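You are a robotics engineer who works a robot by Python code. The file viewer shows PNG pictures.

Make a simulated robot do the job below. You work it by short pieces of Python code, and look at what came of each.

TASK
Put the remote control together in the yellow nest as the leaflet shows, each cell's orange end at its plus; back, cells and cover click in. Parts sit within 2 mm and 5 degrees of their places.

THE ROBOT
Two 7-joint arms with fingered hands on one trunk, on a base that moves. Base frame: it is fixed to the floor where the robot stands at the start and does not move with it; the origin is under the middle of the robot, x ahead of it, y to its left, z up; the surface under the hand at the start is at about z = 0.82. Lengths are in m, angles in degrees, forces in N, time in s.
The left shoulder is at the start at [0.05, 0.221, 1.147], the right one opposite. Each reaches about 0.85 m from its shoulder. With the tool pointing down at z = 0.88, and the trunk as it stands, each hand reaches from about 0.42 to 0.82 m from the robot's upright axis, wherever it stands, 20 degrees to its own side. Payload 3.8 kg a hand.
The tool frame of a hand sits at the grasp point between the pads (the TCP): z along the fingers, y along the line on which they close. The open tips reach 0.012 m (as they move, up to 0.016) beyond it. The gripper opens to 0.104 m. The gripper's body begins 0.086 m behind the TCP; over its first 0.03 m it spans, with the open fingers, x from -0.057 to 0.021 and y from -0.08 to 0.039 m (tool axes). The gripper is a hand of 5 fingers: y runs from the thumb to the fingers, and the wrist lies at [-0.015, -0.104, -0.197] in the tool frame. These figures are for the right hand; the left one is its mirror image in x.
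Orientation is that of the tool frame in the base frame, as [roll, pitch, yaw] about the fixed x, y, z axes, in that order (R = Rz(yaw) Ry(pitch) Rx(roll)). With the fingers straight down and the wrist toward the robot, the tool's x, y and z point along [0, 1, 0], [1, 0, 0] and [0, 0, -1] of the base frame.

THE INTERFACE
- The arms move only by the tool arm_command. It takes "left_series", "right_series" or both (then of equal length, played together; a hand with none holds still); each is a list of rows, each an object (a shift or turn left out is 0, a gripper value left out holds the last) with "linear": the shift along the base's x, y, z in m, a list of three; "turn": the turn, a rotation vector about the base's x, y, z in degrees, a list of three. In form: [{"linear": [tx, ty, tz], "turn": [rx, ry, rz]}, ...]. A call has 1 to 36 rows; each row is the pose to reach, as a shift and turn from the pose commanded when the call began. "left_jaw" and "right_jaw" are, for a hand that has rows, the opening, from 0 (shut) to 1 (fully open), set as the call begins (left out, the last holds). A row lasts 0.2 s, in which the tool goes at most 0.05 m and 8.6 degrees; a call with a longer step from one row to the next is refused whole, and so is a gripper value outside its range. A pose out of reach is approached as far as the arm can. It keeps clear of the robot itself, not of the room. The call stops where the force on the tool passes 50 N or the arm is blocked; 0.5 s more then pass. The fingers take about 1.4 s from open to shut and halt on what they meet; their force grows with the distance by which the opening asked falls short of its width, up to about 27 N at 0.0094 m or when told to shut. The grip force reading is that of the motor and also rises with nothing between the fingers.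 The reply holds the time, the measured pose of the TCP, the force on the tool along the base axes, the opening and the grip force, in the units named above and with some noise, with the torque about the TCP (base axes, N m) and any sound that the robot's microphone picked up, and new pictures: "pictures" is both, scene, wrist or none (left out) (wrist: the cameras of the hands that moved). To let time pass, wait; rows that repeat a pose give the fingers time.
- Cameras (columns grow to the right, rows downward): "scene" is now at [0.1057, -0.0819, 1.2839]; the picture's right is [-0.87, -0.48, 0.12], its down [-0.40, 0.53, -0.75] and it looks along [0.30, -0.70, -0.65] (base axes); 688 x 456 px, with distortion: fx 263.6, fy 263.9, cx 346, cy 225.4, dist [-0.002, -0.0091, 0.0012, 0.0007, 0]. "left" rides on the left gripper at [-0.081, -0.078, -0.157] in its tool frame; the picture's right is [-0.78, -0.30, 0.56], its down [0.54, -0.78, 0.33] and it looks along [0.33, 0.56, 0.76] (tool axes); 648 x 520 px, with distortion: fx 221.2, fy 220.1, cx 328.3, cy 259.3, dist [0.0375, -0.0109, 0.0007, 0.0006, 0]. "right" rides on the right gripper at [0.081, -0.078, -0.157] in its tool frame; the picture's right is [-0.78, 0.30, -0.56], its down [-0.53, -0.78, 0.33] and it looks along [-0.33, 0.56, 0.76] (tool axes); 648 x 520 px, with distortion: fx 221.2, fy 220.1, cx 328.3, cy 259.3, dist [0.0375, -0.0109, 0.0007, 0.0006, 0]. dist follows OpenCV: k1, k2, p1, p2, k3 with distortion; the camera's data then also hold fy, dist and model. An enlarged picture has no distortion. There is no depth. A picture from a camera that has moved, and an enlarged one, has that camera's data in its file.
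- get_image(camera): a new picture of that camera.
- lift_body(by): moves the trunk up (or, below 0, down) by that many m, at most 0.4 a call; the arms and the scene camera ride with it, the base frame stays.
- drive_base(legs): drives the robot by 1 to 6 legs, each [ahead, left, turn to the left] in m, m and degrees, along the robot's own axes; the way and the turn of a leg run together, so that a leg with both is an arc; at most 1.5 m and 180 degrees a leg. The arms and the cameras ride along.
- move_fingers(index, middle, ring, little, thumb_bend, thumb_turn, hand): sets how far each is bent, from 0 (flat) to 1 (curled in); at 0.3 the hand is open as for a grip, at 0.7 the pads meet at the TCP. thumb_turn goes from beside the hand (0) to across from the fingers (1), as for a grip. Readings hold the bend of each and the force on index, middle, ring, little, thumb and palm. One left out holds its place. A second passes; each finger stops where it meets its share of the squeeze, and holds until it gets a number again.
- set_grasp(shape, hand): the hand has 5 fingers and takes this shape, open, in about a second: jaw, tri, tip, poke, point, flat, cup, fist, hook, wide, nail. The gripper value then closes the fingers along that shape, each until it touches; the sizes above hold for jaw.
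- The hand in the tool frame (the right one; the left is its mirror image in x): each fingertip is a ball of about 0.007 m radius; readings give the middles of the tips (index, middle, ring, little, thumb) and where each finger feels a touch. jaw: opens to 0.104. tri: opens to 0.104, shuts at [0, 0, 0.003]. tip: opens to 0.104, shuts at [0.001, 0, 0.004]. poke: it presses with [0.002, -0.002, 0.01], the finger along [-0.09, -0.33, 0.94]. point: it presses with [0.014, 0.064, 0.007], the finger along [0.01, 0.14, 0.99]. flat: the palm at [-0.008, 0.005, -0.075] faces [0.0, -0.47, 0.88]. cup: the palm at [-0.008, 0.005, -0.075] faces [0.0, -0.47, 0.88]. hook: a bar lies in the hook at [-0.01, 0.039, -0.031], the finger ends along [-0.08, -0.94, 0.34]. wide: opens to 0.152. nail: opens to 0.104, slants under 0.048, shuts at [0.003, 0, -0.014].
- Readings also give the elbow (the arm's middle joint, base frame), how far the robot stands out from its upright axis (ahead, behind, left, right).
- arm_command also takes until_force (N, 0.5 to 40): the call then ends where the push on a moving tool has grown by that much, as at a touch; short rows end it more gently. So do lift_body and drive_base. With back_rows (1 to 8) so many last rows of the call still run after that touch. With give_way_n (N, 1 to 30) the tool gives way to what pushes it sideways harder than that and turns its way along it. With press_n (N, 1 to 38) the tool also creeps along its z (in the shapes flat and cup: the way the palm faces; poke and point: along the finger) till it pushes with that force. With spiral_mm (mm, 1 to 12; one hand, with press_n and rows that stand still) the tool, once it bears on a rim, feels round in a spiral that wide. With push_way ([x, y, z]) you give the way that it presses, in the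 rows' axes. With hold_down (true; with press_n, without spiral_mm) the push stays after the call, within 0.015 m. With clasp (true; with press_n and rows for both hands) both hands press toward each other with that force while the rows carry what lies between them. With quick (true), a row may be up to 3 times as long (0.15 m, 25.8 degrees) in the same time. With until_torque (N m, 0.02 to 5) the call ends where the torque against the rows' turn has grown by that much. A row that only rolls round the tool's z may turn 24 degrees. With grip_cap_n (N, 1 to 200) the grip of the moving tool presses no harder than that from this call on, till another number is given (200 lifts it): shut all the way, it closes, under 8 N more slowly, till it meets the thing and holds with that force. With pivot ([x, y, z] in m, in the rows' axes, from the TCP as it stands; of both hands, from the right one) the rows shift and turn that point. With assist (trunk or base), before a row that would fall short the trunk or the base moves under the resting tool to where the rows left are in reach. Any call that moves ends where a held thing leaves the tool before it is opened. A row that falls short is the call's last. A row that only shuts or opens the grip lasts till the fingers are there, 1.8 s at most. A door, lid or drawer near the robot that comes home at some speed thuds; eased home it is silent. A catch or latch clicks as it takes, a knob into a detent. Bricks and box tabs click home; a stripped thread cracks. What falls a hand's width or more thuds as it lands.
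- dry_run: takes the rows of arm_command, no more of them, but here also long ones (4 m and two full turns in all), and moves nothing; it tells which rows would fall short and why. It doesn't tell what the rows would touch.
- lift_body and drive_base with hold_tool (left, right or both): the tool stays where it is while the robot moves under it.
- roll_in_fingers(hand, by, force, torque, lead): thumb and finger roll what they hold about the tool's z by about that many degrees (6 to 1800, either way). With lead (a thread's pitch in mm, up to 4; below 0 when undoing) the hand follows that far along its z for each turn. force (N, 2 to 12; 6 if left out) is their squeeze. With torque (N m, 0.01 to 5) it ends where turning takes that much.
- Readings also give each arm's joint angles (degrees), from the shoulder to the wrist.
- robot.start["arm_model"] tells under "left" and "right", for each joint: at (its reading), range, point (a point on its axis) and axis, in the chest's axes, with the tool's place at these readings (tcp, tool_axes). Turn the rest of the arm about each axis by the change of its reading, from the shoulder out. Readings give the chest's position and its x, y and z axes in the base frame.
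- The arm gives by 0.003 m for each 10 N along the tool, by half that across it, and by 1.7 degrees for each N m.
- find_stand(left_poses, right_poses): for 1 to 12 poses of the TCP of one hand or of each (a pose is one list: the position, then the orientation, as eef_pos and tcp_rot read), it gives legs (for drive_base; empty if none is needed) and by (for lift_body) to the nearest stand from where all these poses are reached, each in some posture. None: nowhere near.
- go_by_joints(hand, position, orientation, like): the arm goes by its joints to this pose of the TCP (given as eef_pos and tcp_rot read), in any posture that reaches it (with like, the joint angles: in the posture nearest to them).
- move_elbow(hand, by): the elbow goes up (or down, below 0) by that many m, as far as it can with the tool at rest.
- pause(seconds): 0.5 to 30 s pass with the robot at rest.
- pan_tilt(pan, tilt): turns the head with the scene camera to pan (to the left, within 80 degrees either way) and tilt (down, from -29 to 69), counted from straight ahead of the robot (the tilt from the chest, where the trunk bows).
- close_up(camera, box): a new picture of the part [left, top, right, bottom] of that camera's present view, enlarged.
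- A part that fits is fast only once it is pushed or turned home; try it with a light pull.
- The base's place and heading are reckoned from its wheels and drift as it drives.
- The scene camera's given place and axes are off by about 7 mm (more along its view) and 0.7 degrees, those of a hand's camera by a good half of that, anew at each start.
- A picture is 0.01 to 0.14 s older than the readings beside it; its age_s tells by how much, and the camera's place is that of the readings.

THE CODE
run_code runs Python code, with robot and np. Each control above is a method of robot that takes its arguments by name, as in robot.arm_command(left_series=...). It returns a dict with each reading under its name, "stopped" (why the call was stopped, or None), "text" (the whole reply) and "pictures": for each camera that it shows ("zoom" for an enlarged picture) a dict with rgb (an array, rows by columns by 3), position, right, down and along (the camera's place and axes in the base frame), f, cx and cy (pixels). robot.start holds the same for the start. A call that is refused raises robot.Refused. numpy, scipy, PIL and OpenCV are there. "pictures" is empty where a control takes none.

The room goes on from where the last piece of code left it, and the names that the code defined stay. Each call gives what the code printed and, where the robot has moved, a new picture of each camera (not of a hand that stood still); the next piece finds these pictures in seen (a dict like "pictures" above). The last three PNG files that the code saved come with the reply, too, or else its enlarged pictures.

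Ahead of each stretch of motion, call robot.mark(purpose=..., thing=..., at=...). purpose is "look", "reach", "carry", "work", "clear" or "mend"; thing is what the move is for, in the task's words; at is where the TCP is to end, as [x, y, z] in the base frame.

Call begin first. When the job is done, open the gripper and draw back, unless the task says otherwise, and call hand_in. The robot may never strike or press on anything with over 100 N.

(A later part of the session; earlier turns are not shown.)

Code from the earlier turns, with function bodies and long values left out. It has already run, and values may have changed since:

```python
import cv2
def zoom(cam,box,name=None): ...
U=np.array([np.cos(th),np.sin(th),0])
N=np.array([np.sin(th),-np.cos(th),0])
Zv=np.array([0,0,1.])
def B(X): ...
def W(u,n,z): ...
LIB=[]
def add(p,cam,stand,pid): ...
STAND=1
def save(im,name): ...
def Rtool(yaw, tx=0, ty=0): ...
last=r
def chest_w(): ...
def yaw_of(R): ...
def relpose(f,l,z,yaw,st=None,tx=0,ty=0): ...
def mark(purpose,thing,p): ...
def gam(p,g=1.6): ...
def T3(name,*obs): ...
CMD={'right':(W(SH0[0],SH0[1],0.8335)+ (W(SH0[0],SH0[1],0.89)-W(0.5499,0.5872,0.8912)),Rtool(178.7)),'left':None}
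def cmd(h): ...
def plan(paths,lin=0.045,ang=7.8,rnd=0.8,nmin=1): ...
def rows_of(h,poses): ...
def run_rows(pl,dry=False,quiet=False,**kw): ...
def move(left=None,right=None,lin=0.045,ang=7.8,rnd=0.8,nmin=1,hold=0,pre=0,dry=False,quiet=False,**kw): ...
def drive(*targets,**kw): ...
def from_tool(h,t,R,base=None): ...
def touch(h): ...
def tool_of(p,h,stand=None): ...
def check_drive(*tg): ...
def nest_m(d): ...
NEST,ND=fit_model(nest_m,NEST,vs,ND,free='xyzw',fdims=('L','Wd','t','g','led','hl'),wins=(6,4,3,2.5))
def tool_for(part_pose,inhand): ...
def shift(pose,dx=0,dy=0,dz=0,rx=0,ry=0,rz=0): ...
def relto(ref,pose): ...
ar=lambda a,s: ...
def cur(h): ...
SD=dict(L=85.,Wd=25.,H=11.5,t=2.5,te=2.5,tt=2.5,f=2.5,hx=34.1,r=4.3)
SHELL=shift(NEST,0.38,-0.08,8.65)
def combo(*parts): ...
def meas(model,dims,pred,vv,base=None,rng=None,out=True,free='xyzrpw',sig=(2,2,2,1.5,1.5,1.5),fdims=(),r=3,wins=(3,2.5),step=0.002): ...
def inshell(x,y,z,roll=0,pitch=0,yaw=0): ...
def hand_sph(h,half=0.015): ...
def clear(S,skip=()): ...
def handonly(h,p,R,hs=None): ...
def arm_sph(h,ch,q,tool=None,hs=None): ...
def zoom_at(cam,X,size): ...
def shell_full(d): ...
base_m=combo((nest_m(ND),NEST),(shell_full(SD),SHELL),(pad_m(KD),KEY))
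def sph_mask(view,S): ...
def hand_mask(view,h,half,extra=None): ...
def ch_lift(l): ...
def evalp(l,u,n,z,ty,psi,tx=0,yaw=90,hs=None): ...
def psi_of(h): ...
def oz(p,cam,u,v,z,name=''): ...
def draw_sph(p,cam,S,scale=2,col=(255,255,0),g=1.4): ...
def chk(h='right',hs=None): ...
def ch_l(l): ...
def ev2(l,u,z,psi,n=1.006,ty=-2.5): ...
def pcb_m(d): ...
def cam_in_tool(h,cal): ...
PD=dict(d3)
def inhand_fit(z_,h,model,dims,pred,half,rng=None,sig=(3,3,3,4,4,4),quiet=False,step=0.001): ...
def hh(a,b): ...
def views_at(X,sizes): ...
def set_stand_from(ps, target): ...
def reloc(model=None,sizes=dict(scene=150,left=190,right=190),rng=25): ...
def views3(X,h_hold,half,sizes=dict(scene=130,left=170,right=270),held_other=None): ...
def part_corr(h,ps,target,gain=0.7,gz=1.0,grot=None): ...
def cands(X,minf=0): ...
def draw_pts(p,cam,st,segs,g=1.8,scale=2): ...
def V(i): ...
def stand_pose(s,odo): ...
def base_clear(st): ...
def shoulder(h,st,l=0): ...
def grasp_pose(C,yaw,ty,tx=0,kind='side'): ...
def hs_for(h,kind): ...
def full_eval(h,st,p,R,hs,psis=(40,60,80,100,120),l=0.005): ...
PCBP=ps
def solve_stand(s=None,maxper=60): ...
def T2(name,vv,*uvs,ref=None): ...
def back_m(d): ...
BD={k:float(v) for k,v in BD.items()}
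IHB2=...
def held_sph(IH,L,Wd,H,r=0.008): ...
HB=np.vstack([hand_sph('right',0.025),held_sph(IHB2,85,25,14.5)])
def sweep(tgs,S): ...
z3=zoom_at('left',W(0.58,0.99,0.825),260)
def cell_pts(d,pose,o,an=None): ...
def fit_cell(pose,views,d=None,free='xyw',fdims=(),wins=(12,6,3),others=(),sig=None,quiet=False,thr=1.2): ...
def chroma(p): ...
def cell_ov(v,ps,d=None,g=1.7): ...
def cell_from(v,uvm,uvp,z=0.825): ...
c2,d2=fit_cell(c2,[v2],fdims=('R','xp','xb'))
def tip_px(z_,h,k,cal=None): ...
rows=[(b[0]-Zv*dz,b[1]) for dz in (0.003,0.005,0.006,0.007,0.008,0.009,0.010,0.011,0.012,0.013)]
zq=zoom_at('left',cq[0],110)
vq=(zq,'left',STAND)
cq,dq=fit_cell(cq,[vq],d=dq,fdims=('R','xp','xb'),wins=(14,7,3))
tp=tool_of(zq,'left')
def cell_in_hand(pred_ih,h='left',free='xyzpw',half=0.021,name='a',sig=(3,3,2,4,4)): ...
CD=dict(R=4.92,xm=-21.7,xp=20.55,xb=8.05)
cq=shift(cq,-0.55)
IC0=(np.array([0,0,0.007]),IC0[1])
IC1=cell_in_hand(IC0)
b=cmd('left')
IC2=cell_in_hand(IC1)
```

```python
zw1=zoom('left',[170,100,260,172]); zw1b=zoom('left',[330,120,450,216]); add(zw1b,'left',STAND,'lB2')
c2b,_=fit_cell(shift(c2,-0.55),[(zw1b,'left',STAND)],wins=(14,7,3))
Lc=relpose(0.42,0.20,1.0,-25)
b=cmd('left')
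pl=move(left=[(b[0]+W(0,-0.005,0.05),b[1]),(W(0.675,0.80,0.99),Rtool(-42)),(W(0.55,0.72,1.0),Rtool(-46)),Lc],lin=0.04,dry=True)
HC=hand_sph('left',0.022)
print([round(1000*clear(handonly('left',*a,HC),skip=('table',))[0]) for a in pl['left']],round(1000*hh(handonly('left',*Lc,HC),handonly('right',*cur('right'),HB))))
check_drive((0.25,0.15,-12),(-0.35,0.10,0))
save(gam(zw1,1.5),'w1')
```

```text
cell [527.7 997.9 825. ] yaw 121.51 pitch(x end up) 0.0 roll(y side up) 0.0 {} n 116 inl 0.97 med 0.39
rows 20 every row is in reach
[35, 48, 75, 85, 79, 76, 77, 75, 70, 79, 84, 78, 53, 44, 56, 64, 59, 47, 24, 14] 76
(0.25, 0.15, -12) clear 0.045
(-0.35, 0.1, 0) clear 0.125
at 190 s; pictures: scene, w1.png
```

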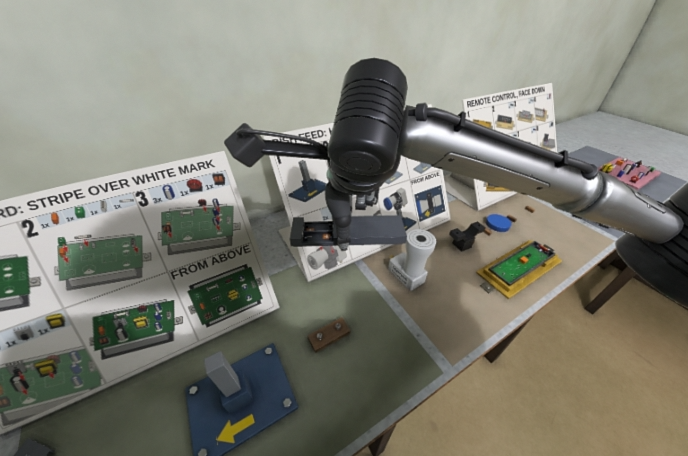

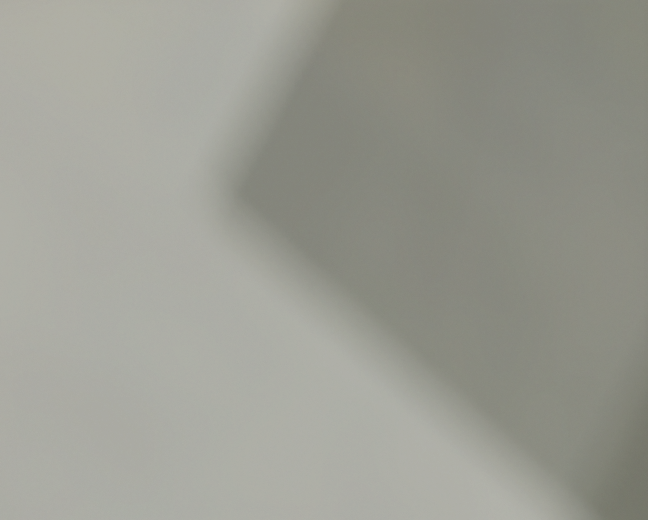

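```python
print(clear(handonly('left',*Lc,HC),skip=('table',)))
print(T3('wall shadow corner',(zw1,'left',STAND,214,196),(z3,'left',STAND,3,97)))
Lc=relpose(0.385,0.20,1.015,-25)
pl=move(left=[(b[0]+W(0,-0.005,0.05),b[1]),(W(0.675,0.80,0.99),Rtool(-42)),(W(0.55,0.715,1.01),Rtool(-46)),Lc],lin=0.04,dry=True)
cl=[round(1000*clear(handonly('left',*a,HC),skip=('table',))[0]) for a in pl['left']]; print(cl,round(1000*hh(handonly('left',*Lc,HC),handonly('right',*cur('right'),HB))))
if min(cl)>28:
    r=run_rows(pl); touch('left'); touch('right')
    A_=arm_sph('left',chest_w(),np.array(last['left_joint angles']),cur('left'),HC); A2=arm_sph('right',chest_w(),np.array(last['right_joint angles']),cur('right'),HB)
    route=[(0.25,0.15,-12),(-0.35,0.10,0)]
    print(sweep(route,np.vstack(list(A_.values()))),sweep(route,np.vstack(list(A2.values()))))
    IC3=cell_in_hand(IC2)
```

```text
(np.float64(0.013986094064357458), 'rib1', array([0.245, 0.817, 1.042]))
wall shadow corner [ 589.6 1056.   965. ] [0.4, 0.4]
[0.5896 1.056  0.965 ]
rows 19 left hand would fall short: row 14, 15, 16, 17, 18, 19 (row 14: joint 4 at its end (1 is at the shoulder); short by 0.017 m and 0.0 degrees; another posture of the arm reaches the last pose; with assist the robot looks for a place from which the rows are in reach)
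left fingertips at the last pose, as now bent (base frame): [[0.495, -0.623, 1.009], [0.517, -0.602, 1.072], [0.532, -0.607, 1.079], [0.542, -0.613, 1.085], [0.522, -0.576, 1.011]]
[35, 49, 77, 84, 79, 77, 78, 76, 76, 90, 94, 79, 62, 62, 80, 87, 78, 60, 51] 101
t 193.3 stopped: None
  left [0.4368 0.7251 1.0139] yaw -48.3 tilt [0.3 0.2] F [-0.3 -0.1  1.1] w 0.0385 g 5.6 ff [5.5, 0.1, 0.1, 0.1, 5.5, 0.1] 
     q [-34.9, 48.2, 75.3, 143.9, 92.8, -90.3, -4.3] elb [0.68  0.454 1.016]
  > left hand out of reach, approached as far as the arm can: row 14 (row 14: joint 4 at its end (1 is at the shoulder); short by 0.021 m and 0.0 degrees)
  > left joints allow a turn about the tool's z of: [110.0, 0.0]
left tips [[-0.0003, 0.028, 0.0041], [0.0092, -0.0021, -0.0581], [0.0245, -0.0053, -0.0654], [0.0373, -0.0049, -0.0715], [0.0005, -0.0263, 0.0028]] ['left_touch: [[0.0, 0.0222, 0.004], -, -, -, [-0.0001, -0.0217, 0.0031]]']
right tips [[0.0087, 0.0278, 0.0039], [-0.0088, 0.0284, 0.0036], [-0.025, -0.0037, -0.0646], [-0.0374, -0.0058, -0.0701], [0.0, -0.0317, 0.0031]] ['right_touch: [[0.0084, 0.0238, 0.004], [-0.0093, 0.023, 0.0037], -, -, [0.0007, -0.0253, 0.003]]']
((76, 'rib2'), (264, 'horn')) ((47, 'post'), (142, 'horn'))
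cell [ 437.5  723.4 1008.5] yaw -47.87 pitch(x end up) -1.4 roll(y side up) 0.5 {} n 86 inl 0.97 med 0.16
in tool [-1.3 -1.5  5.3] axis [0.007 1.    0.021]
at 193 s; pictures: scene, left, a.png
```

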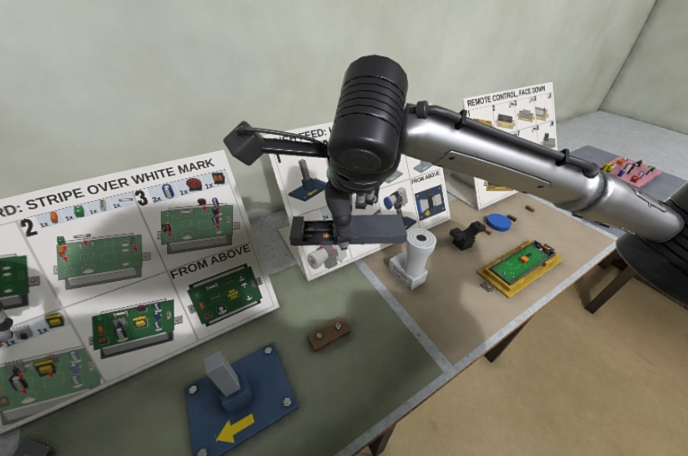

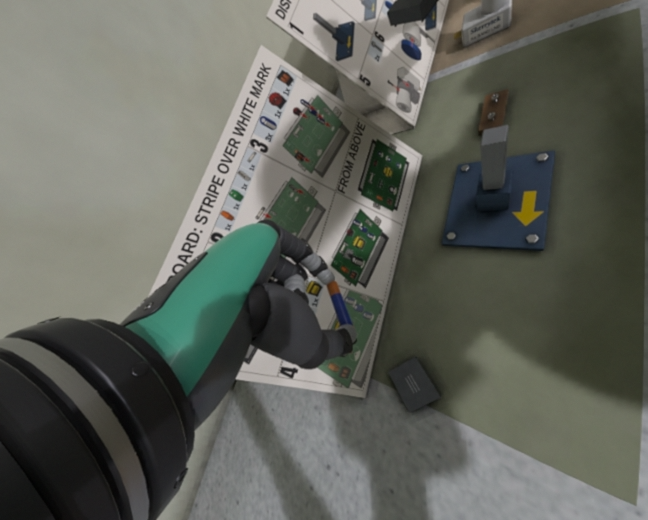

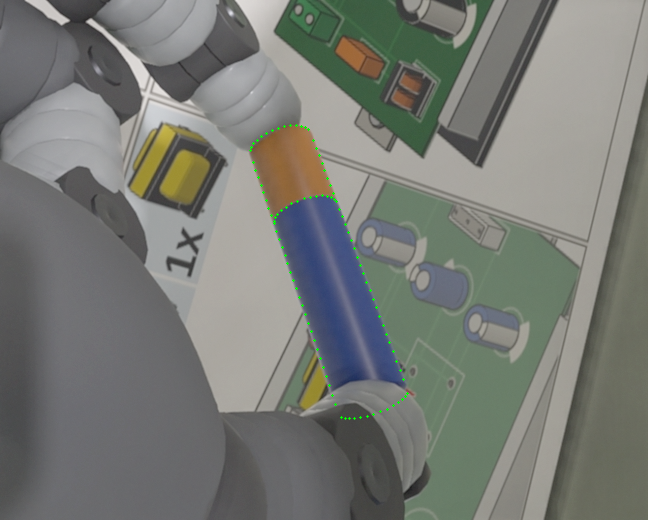

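```python
def in_reach(pl):
    r=robot.dry_run(**{h+'_series':rows_of(h,p) for h,p in pl.items()}); ok='every row is in reach' in r['text']
    if not ok: print(r['text'].split('\n')[0])
    return ok
def planp(lin=0.04,ang=7.8,nmin=1,**paths): return plan(paths,lin,ang,0.8,nmin)
mark('carry','back',inshell(-9,0,30)[0])
r=drive(*route); touch('left'); touch('right')
vv=reloc(model=combo((base_m({}),SHELL),(pcb_m(PD),PCBP)))
```

```text
t 198.2 stopped: None
  left [0.0183 0.3819 1.013 ] yaw -22.2 tilt [ 0.4 -0. ] F [-0.6 -0.6  0. ] w 0.0394 g 5.9 ff [5.8, 0.0, 0.1, 0.0, 5.8, 0.1] 
     q [-34.8, 48.2, 75.2, 143.8, 92.9, -90.4, -4.2] elb [0.118 0.033 1.013]
  right [-0.3628  0.5578  1.0108] yaw -0.7 tilt [-0.1  0.1] F [ 0.4 -0.  -0.8] w 0.0421 g 11.8 ff [6.2, 5.8, 0.0, 0.0, 12.1, 0.0] 
     q [88.4, 29.9, -69.9, 117.8, 51.4, -101.4, 76.6] elb [-0.687  0.404  1.11 ]
stand [-0.335  0.087 -0.643] out [0.534, 0.348, 0.521, 0.404]
left tips [[-0.0003, 0.028, 0.0041], [0.0092, -0.0021, -0.0581], [0.0251, -0.004, -0.0653], [0.0373, -0.0049, -0.0715], [-0.0004, -0.0272, 0.0031]] ['left_touch: [[-0.0001, 0.0229, 0.0036], -, -, -, [-0.0002, -0.0211, 0.0031]]']
right tips [[0.0077, 0.0277, 0.0044], [-0.0084, 0.0286, 0.0043], [-0.025, -0.0037, -0.0646], [-0.0374, -0.0058, -0.0701], [-0.0006, -0.0309, 0.0033]] ['right_touch: [[0.0083, 0.0241, 0.0034], [-0.0086, 0.024, 0.0038], -, -, [-0.0005, -0.0257, 0.0031]]']
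fit [-366.5  592.4  828.6] yaw -88.59 pitch(x end up) 0.0 roll(y side up) 0.0 {} n 2336 inl 0.76 med 0.57
offset [-4.99 -2.39  0.73  0.    0.    0.81]
scene [0.15 0.46 0.   0.   0.   0.03]
left [-0.39  1.1   0.    0.    0.   -0.06]
right [1.17 0.09 0.   0.   0.   0.04]
stand [-0.3325  0.0903 -1.4541]
at 198 s; pictures: scene, right, left, a.png, b.png, c.png
```

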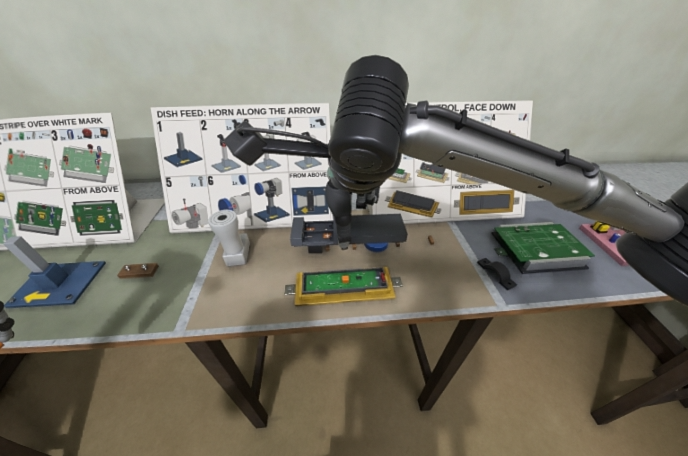

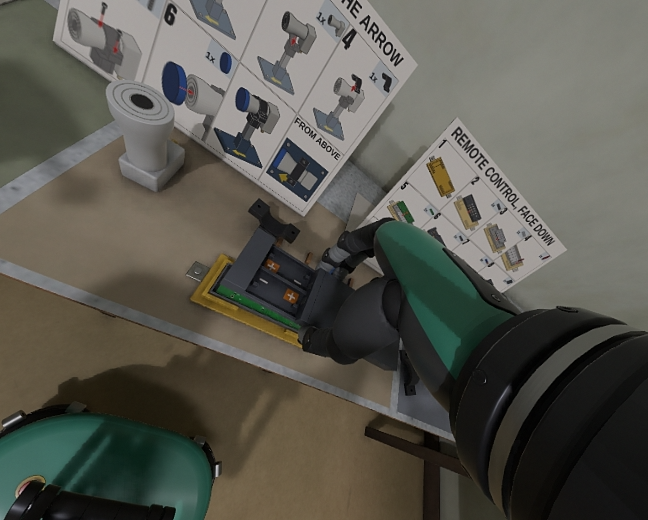

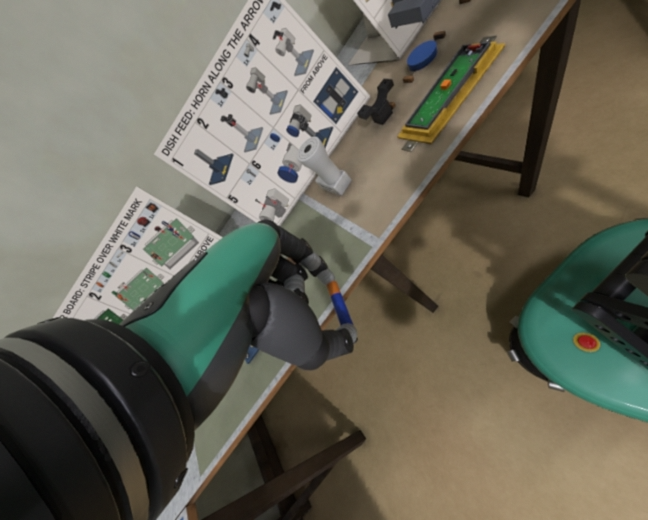

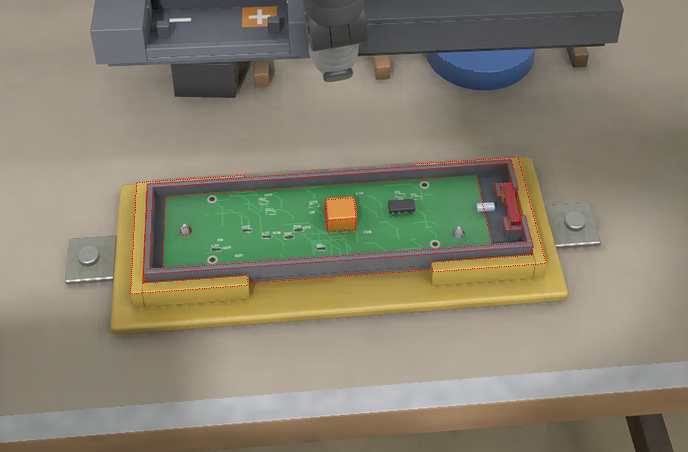

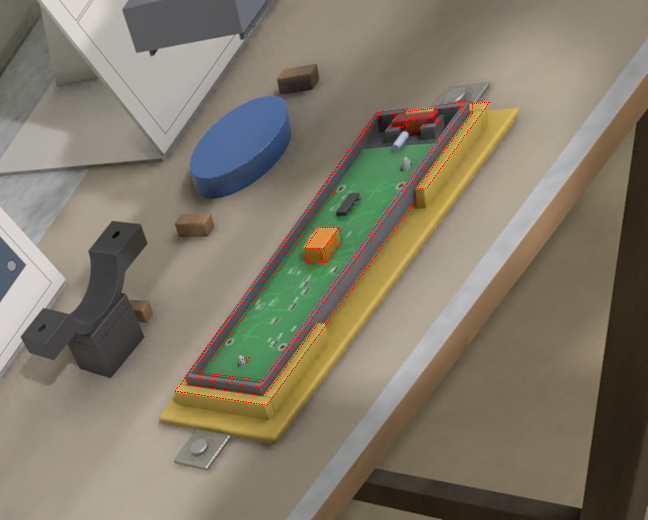

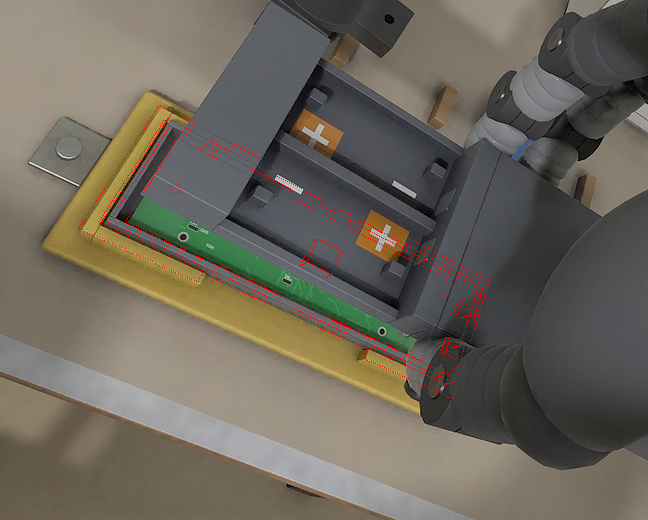

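```python
zi=zoom_at('right',cur('right')[0]+W(0.01,0,-0.005),300)
IHB3,psb,v_=inhand_fit(zi,'right',back_m,BD,IHB2,0.025,rng=dict(x=ar(2,0.5),y=ar(2,0.5),z=ar(2,1),p=ar(3,1),r=ar(3,1.5)))
zl_=zoom('left',[378,0,448,56]); save(cv2.resize(gam(zl_,2.0),None,fx=2,fy=2,interpolation=cv2.INTER_CUBIC),'a')
zs_=zoom_at('scene',psb[0],130); save(cv2.resize(gam(zs_,2.0),None,fx=2,fy=2,interpolation=cv2.INTER_CUBIC),'b')
zz_=zoom('scene',[440,120,530,200]); save(cv2.resize(gam(zz_,1.2),None,fx=2,fy=2,interpolation=cv2.INTER_CUBIC),'c')
```

```text
fit [-376.4  558.8  998.5] yaw -91.31 pitch(x end up) 0.4 roll(y side up) -0.5 {} n 662 inl 0.97 med 0.12
in hand [-8.4 -1.3 12.2] vs pred [-0.04 -0.01 -0.25  0.15 -0.36  0.35]
at 198 s; pictures: a.png, b.png, c.png
```

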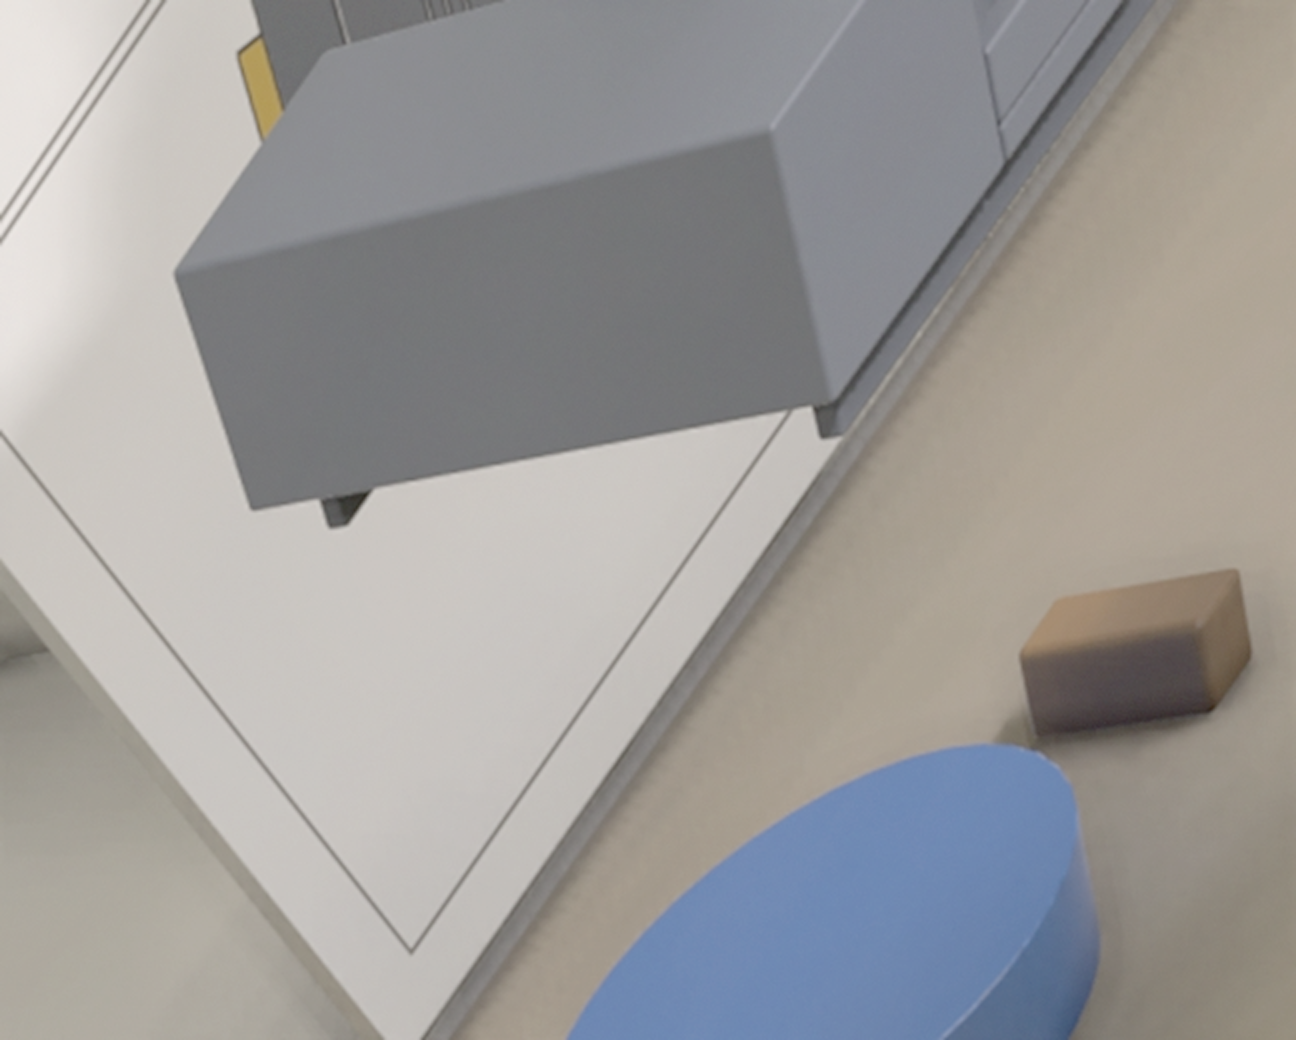

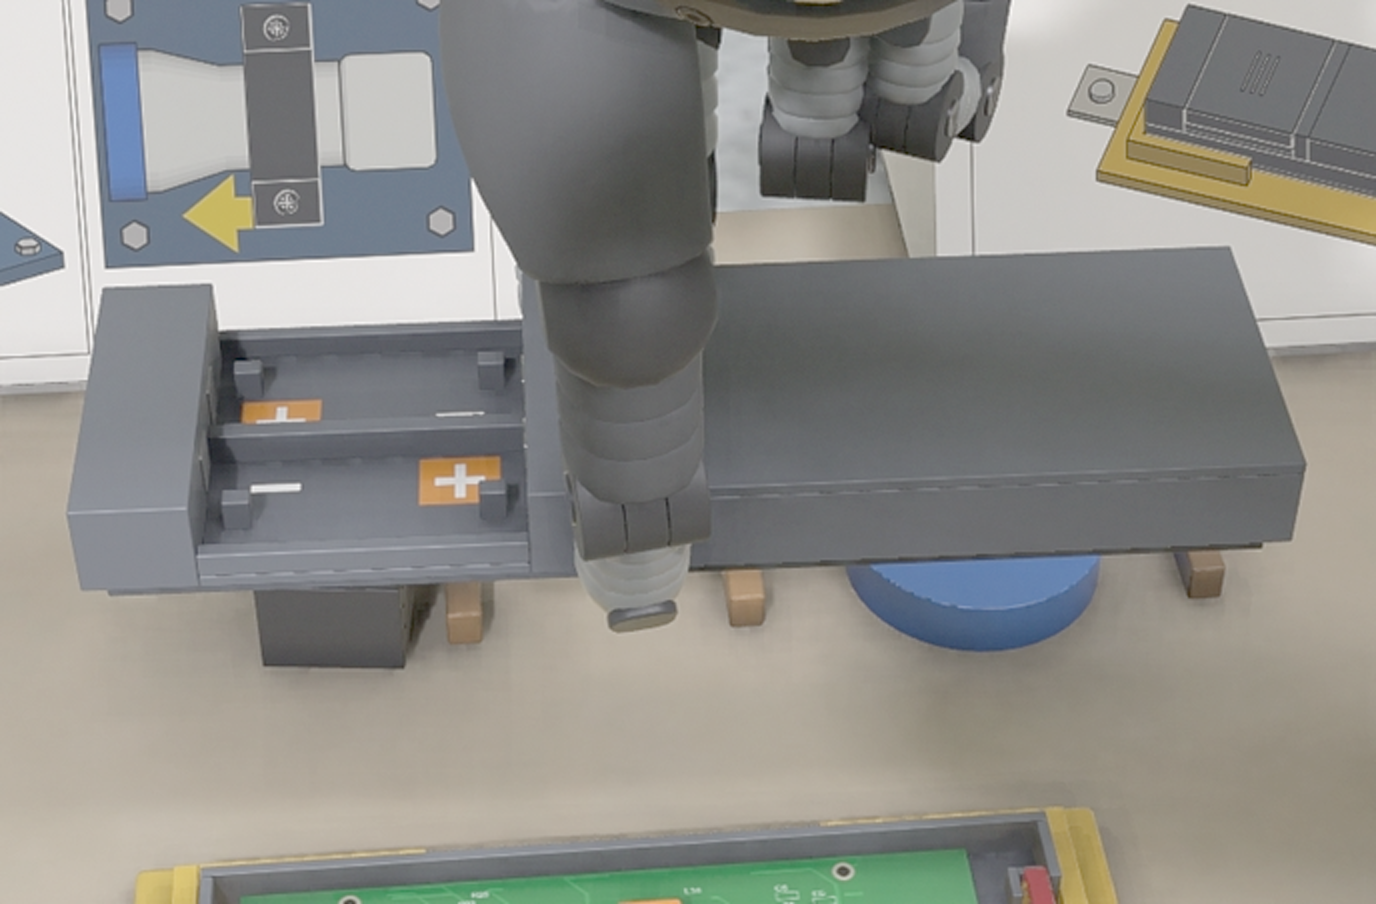

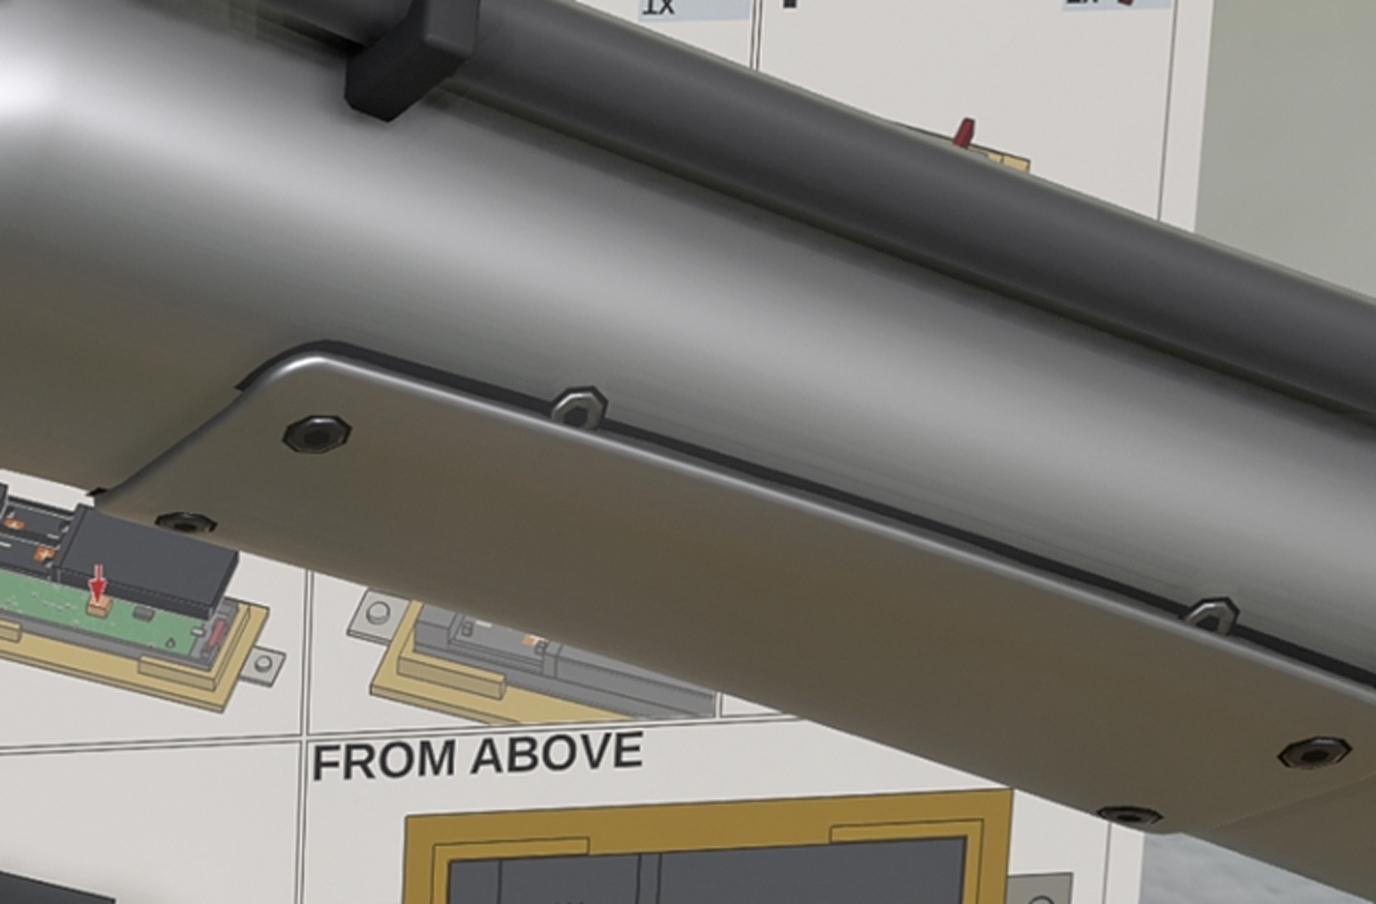

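```python
base_m=combo((nest_m(ND),NEST),(shell_full(SD),SHELL),(pcb_m(PD),PCBP)) if False else combo((base_m({}),SHELL),(pcb_m(PD),PCBP))
tg=tool_for(inshell(0,0,17.5),IHB3); print(B(tg[0]),yaw_of(tg[1]))
Lo=(W(-0.235,0.66,0.965),Rtool(-85))
pl=planp(right=[(tg[0]+Zv*0.05,tg[1]),tg],left=[(W(-0.08,0.56,1.01),Rtool(-50)),(W(-0.20,0.64,0.995),Rtool(-78)),Lo],lin=0.04)
cl=[round(1000*clear(handonly('left',*a,HC),skip=('table',))[0]) for a in pl['left']]; hd=[round(1000*hh(handonly('left',*a,HC),handonly('right',*b_,HB))) for a,b_ in zip(pl['left'],pl['right'])]; print(cl,hd)
if in_reach(pl) and min(cl)>25 and min(hd)>40:
    r=run_rows(pl); touch('left'); touch('right')
    def views_b(X=None,sizes=dict(scene=135,left=170,right=300),hr=0.025,hl=0.022):
        vv=views_at(inshell(0,0,15)[0] if X is None else X,sizes)
        for v in vv:
            hand_mask(v,'right',hr); m=v[0]['_mask']; hand_mask(v,'left',hl); v[0]['_mask']=m|v[0]['_mask']
        return vv
    vv=views_b(); ps=meas(back_m,BD,from_tool('right',*IHB3),vv,step=0.0015)
```

```text
[-0.3632  0.5959  0.8576] 0.3569703419797043
[243, 208, 170, 134, 102, 80, 65, 58, 40, 32, 34] [248, 223, 197, 175, 157, 138, 119, 109, 108, 91, 82]
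t 200.8 stopped: None
  right [-0.3631  0.5961  0.8566] yaw 0.4 tilt [-1.   0.3] F [ 0.   0.7 -1.1] w 0.0429 g 11.8 ff [6.1, 6.4, 0.0, 0.1, 12.5, 0.1] 
     q [74.9, 30.5, -81.8, 109.3, 33.2, -82.7, 76.4] elb [-0.69   0.377  1.046]
  left [-0.2368  0.6607  0.9648] yaw -84.7 tilt [0.1 0.1] F [ 0.2 -0.2 -0.4] w 0.0379 g 6.4 ff [5.6, 0.0, 0.0, 0.0, 5.6, 0.0] 
     q [-63.8, 140.9, 64.8, 78.4, 138.8, -57.8, -60.5] elb [0.036 0.387 1.212]
  > left joints allow a turn about the tool's z of: [10.0, -50.0]
  > right joints allow a turn about the tool's z of: [100.0, -200.0]
left tips [[-0.0003, 0.028, 0.0041], [0.0092, -0.0021, -0.0581], [0.0251, -0.004, -0.0653], [0.0373, -0.0049, -0.0715], [0.0004, -0.0272, 0.0032]] ['left_touch: [[0.0001, 0.0212, 0.0035], -, -, -, [0.0007, -0.022, 0.002]]']
right tips [[0.0083, 0.0284, 0.0042], [-0.0093, 0.0286, 0.0045], [-0.025, -0.0037, -0.0646], [-0.0374, -0.0058, -0.0701], [0.0011, -0.0319, 0.003]] ['right_touch: [[0.0085, 0.0237, 0.0043], [-0.01, 0.0227, 0.0039], -, -, [0.0004, -0.0273, 0.0032]]']
fit [-370.5  595.2  843.1] yaw -89.38 pitch(x end up) -0.7 roll(y side up) 0.9 {} n 1330 inl 0.67 med 0.53
pred [-0.07  0.25 16.51  0.3  -0.2   0.04] 
meas [-0.96  0.39 15.32  0.89  0.7   0.01]
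   w/o scene [-0.9   0.58 14.61  1.27  1.1   0.03]
   w/o left [-1.04 -0.06 15.83  0.84  0.22 -0.31]
   w/o right [-0.68  0.4  15.95  1.89  0.23 -0.42]
at 201 s; pictures: scene, right, left, a.png, b.png, c.png
```

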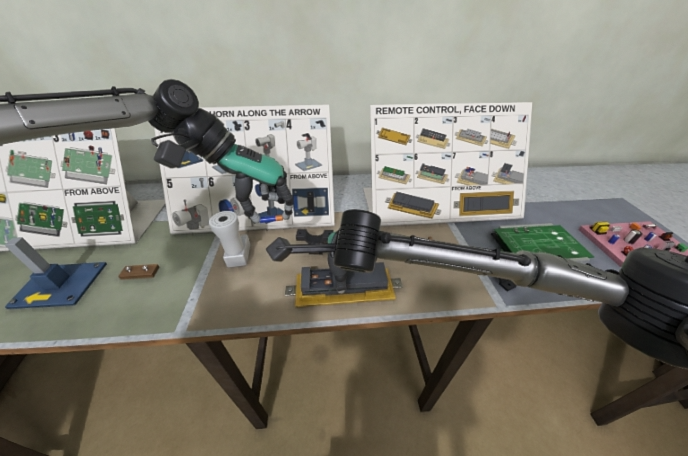

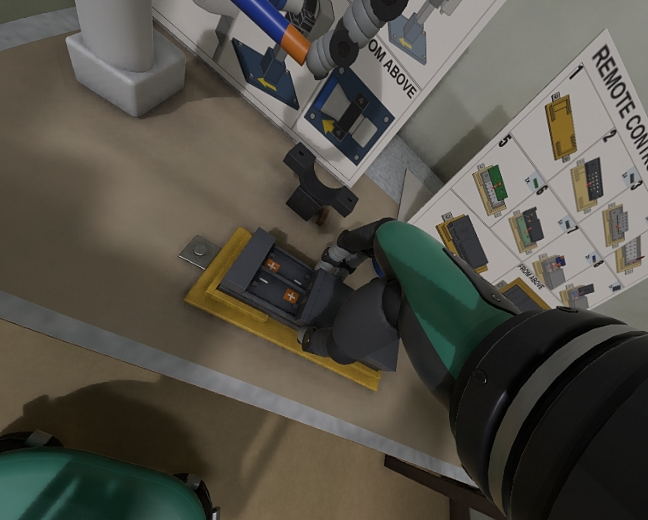

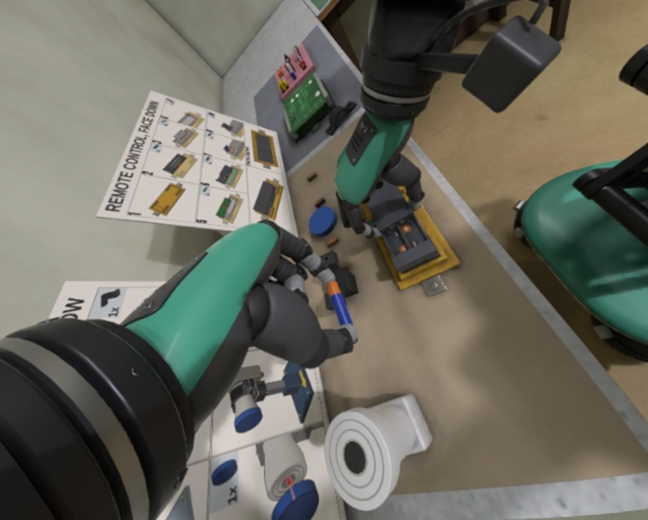

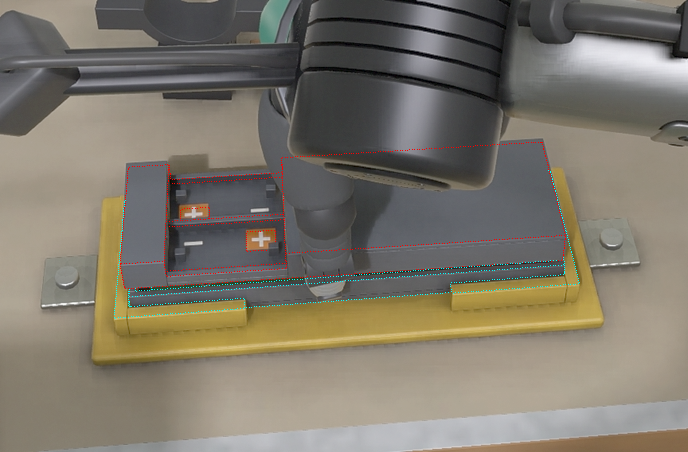

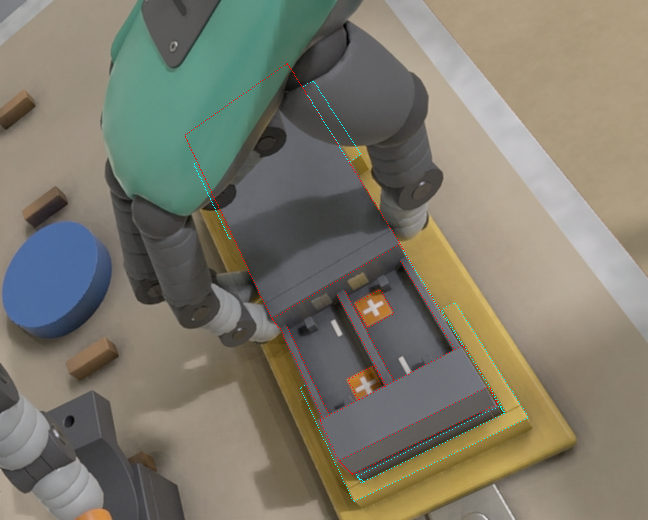

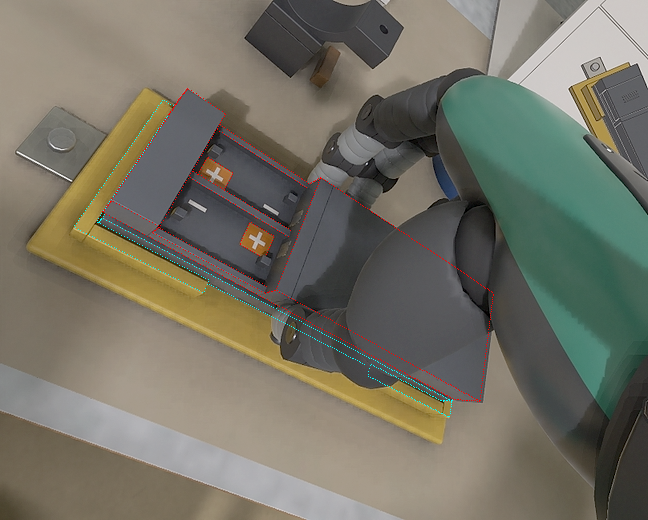

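```python
cs=[c for c in cands(NEST[0]) if c[3]==3]; print(cs[:12]); print(relto(SHELL,NEST))
ims=[cv2.resize(cv2.copyMakeBorder(gam(LIB[c[1]]['p'],1.5),0,520-LIB[c[1]]['p']['rgb'].shape[0],0,688-LIB[c[1]]['p']['rgb'].shape[1],0),None,fx=0.66,fy=0.66) for c in cs[:6]]
save(np.vstack([np.hstack(ims[:3]),np.hstack(ims[3:])]),'a')
for k,nm in ((0,'b'),(1,'c')): save(cv2.resize(gam(vv[k][0],1.8),None,fx=2,fy=2,interpolation=cv2.INTER_CUBIC),nm)
```

```text
[(np.float64(2.54), 122, 'left', 3, 'ln1', [-0.28, 0.59, 1.14]), (np.float64(2.39), 128, 'scene', 3, 'sn1', [-0.38, 0.27, 1.27]), (np.float64(2.21), 129, 'left', 3, 'ln1', [-0.28, 0.59, 1.14]), (np.float64(1.96), 112, 'scene', 3, 'sn1', [-0.38, 0.27, 1.27]), (np.float64(0.67), 102, 'left', 3, 'ln1', [-0.28, 0.59, 1.14]), (np.float64(0.47), 104, 'scene', 3, 'sn1', [-0.38, 0.27, 1.27]), (np.float64(0.47), 103, 'right', 3, 'rn1', [-0.55, 0.36, 1.18])]
[-0.38  0.08 -8.65  0.    0.    0.  ]
at 201 s; pictures: a.png, b.png, c.png
```

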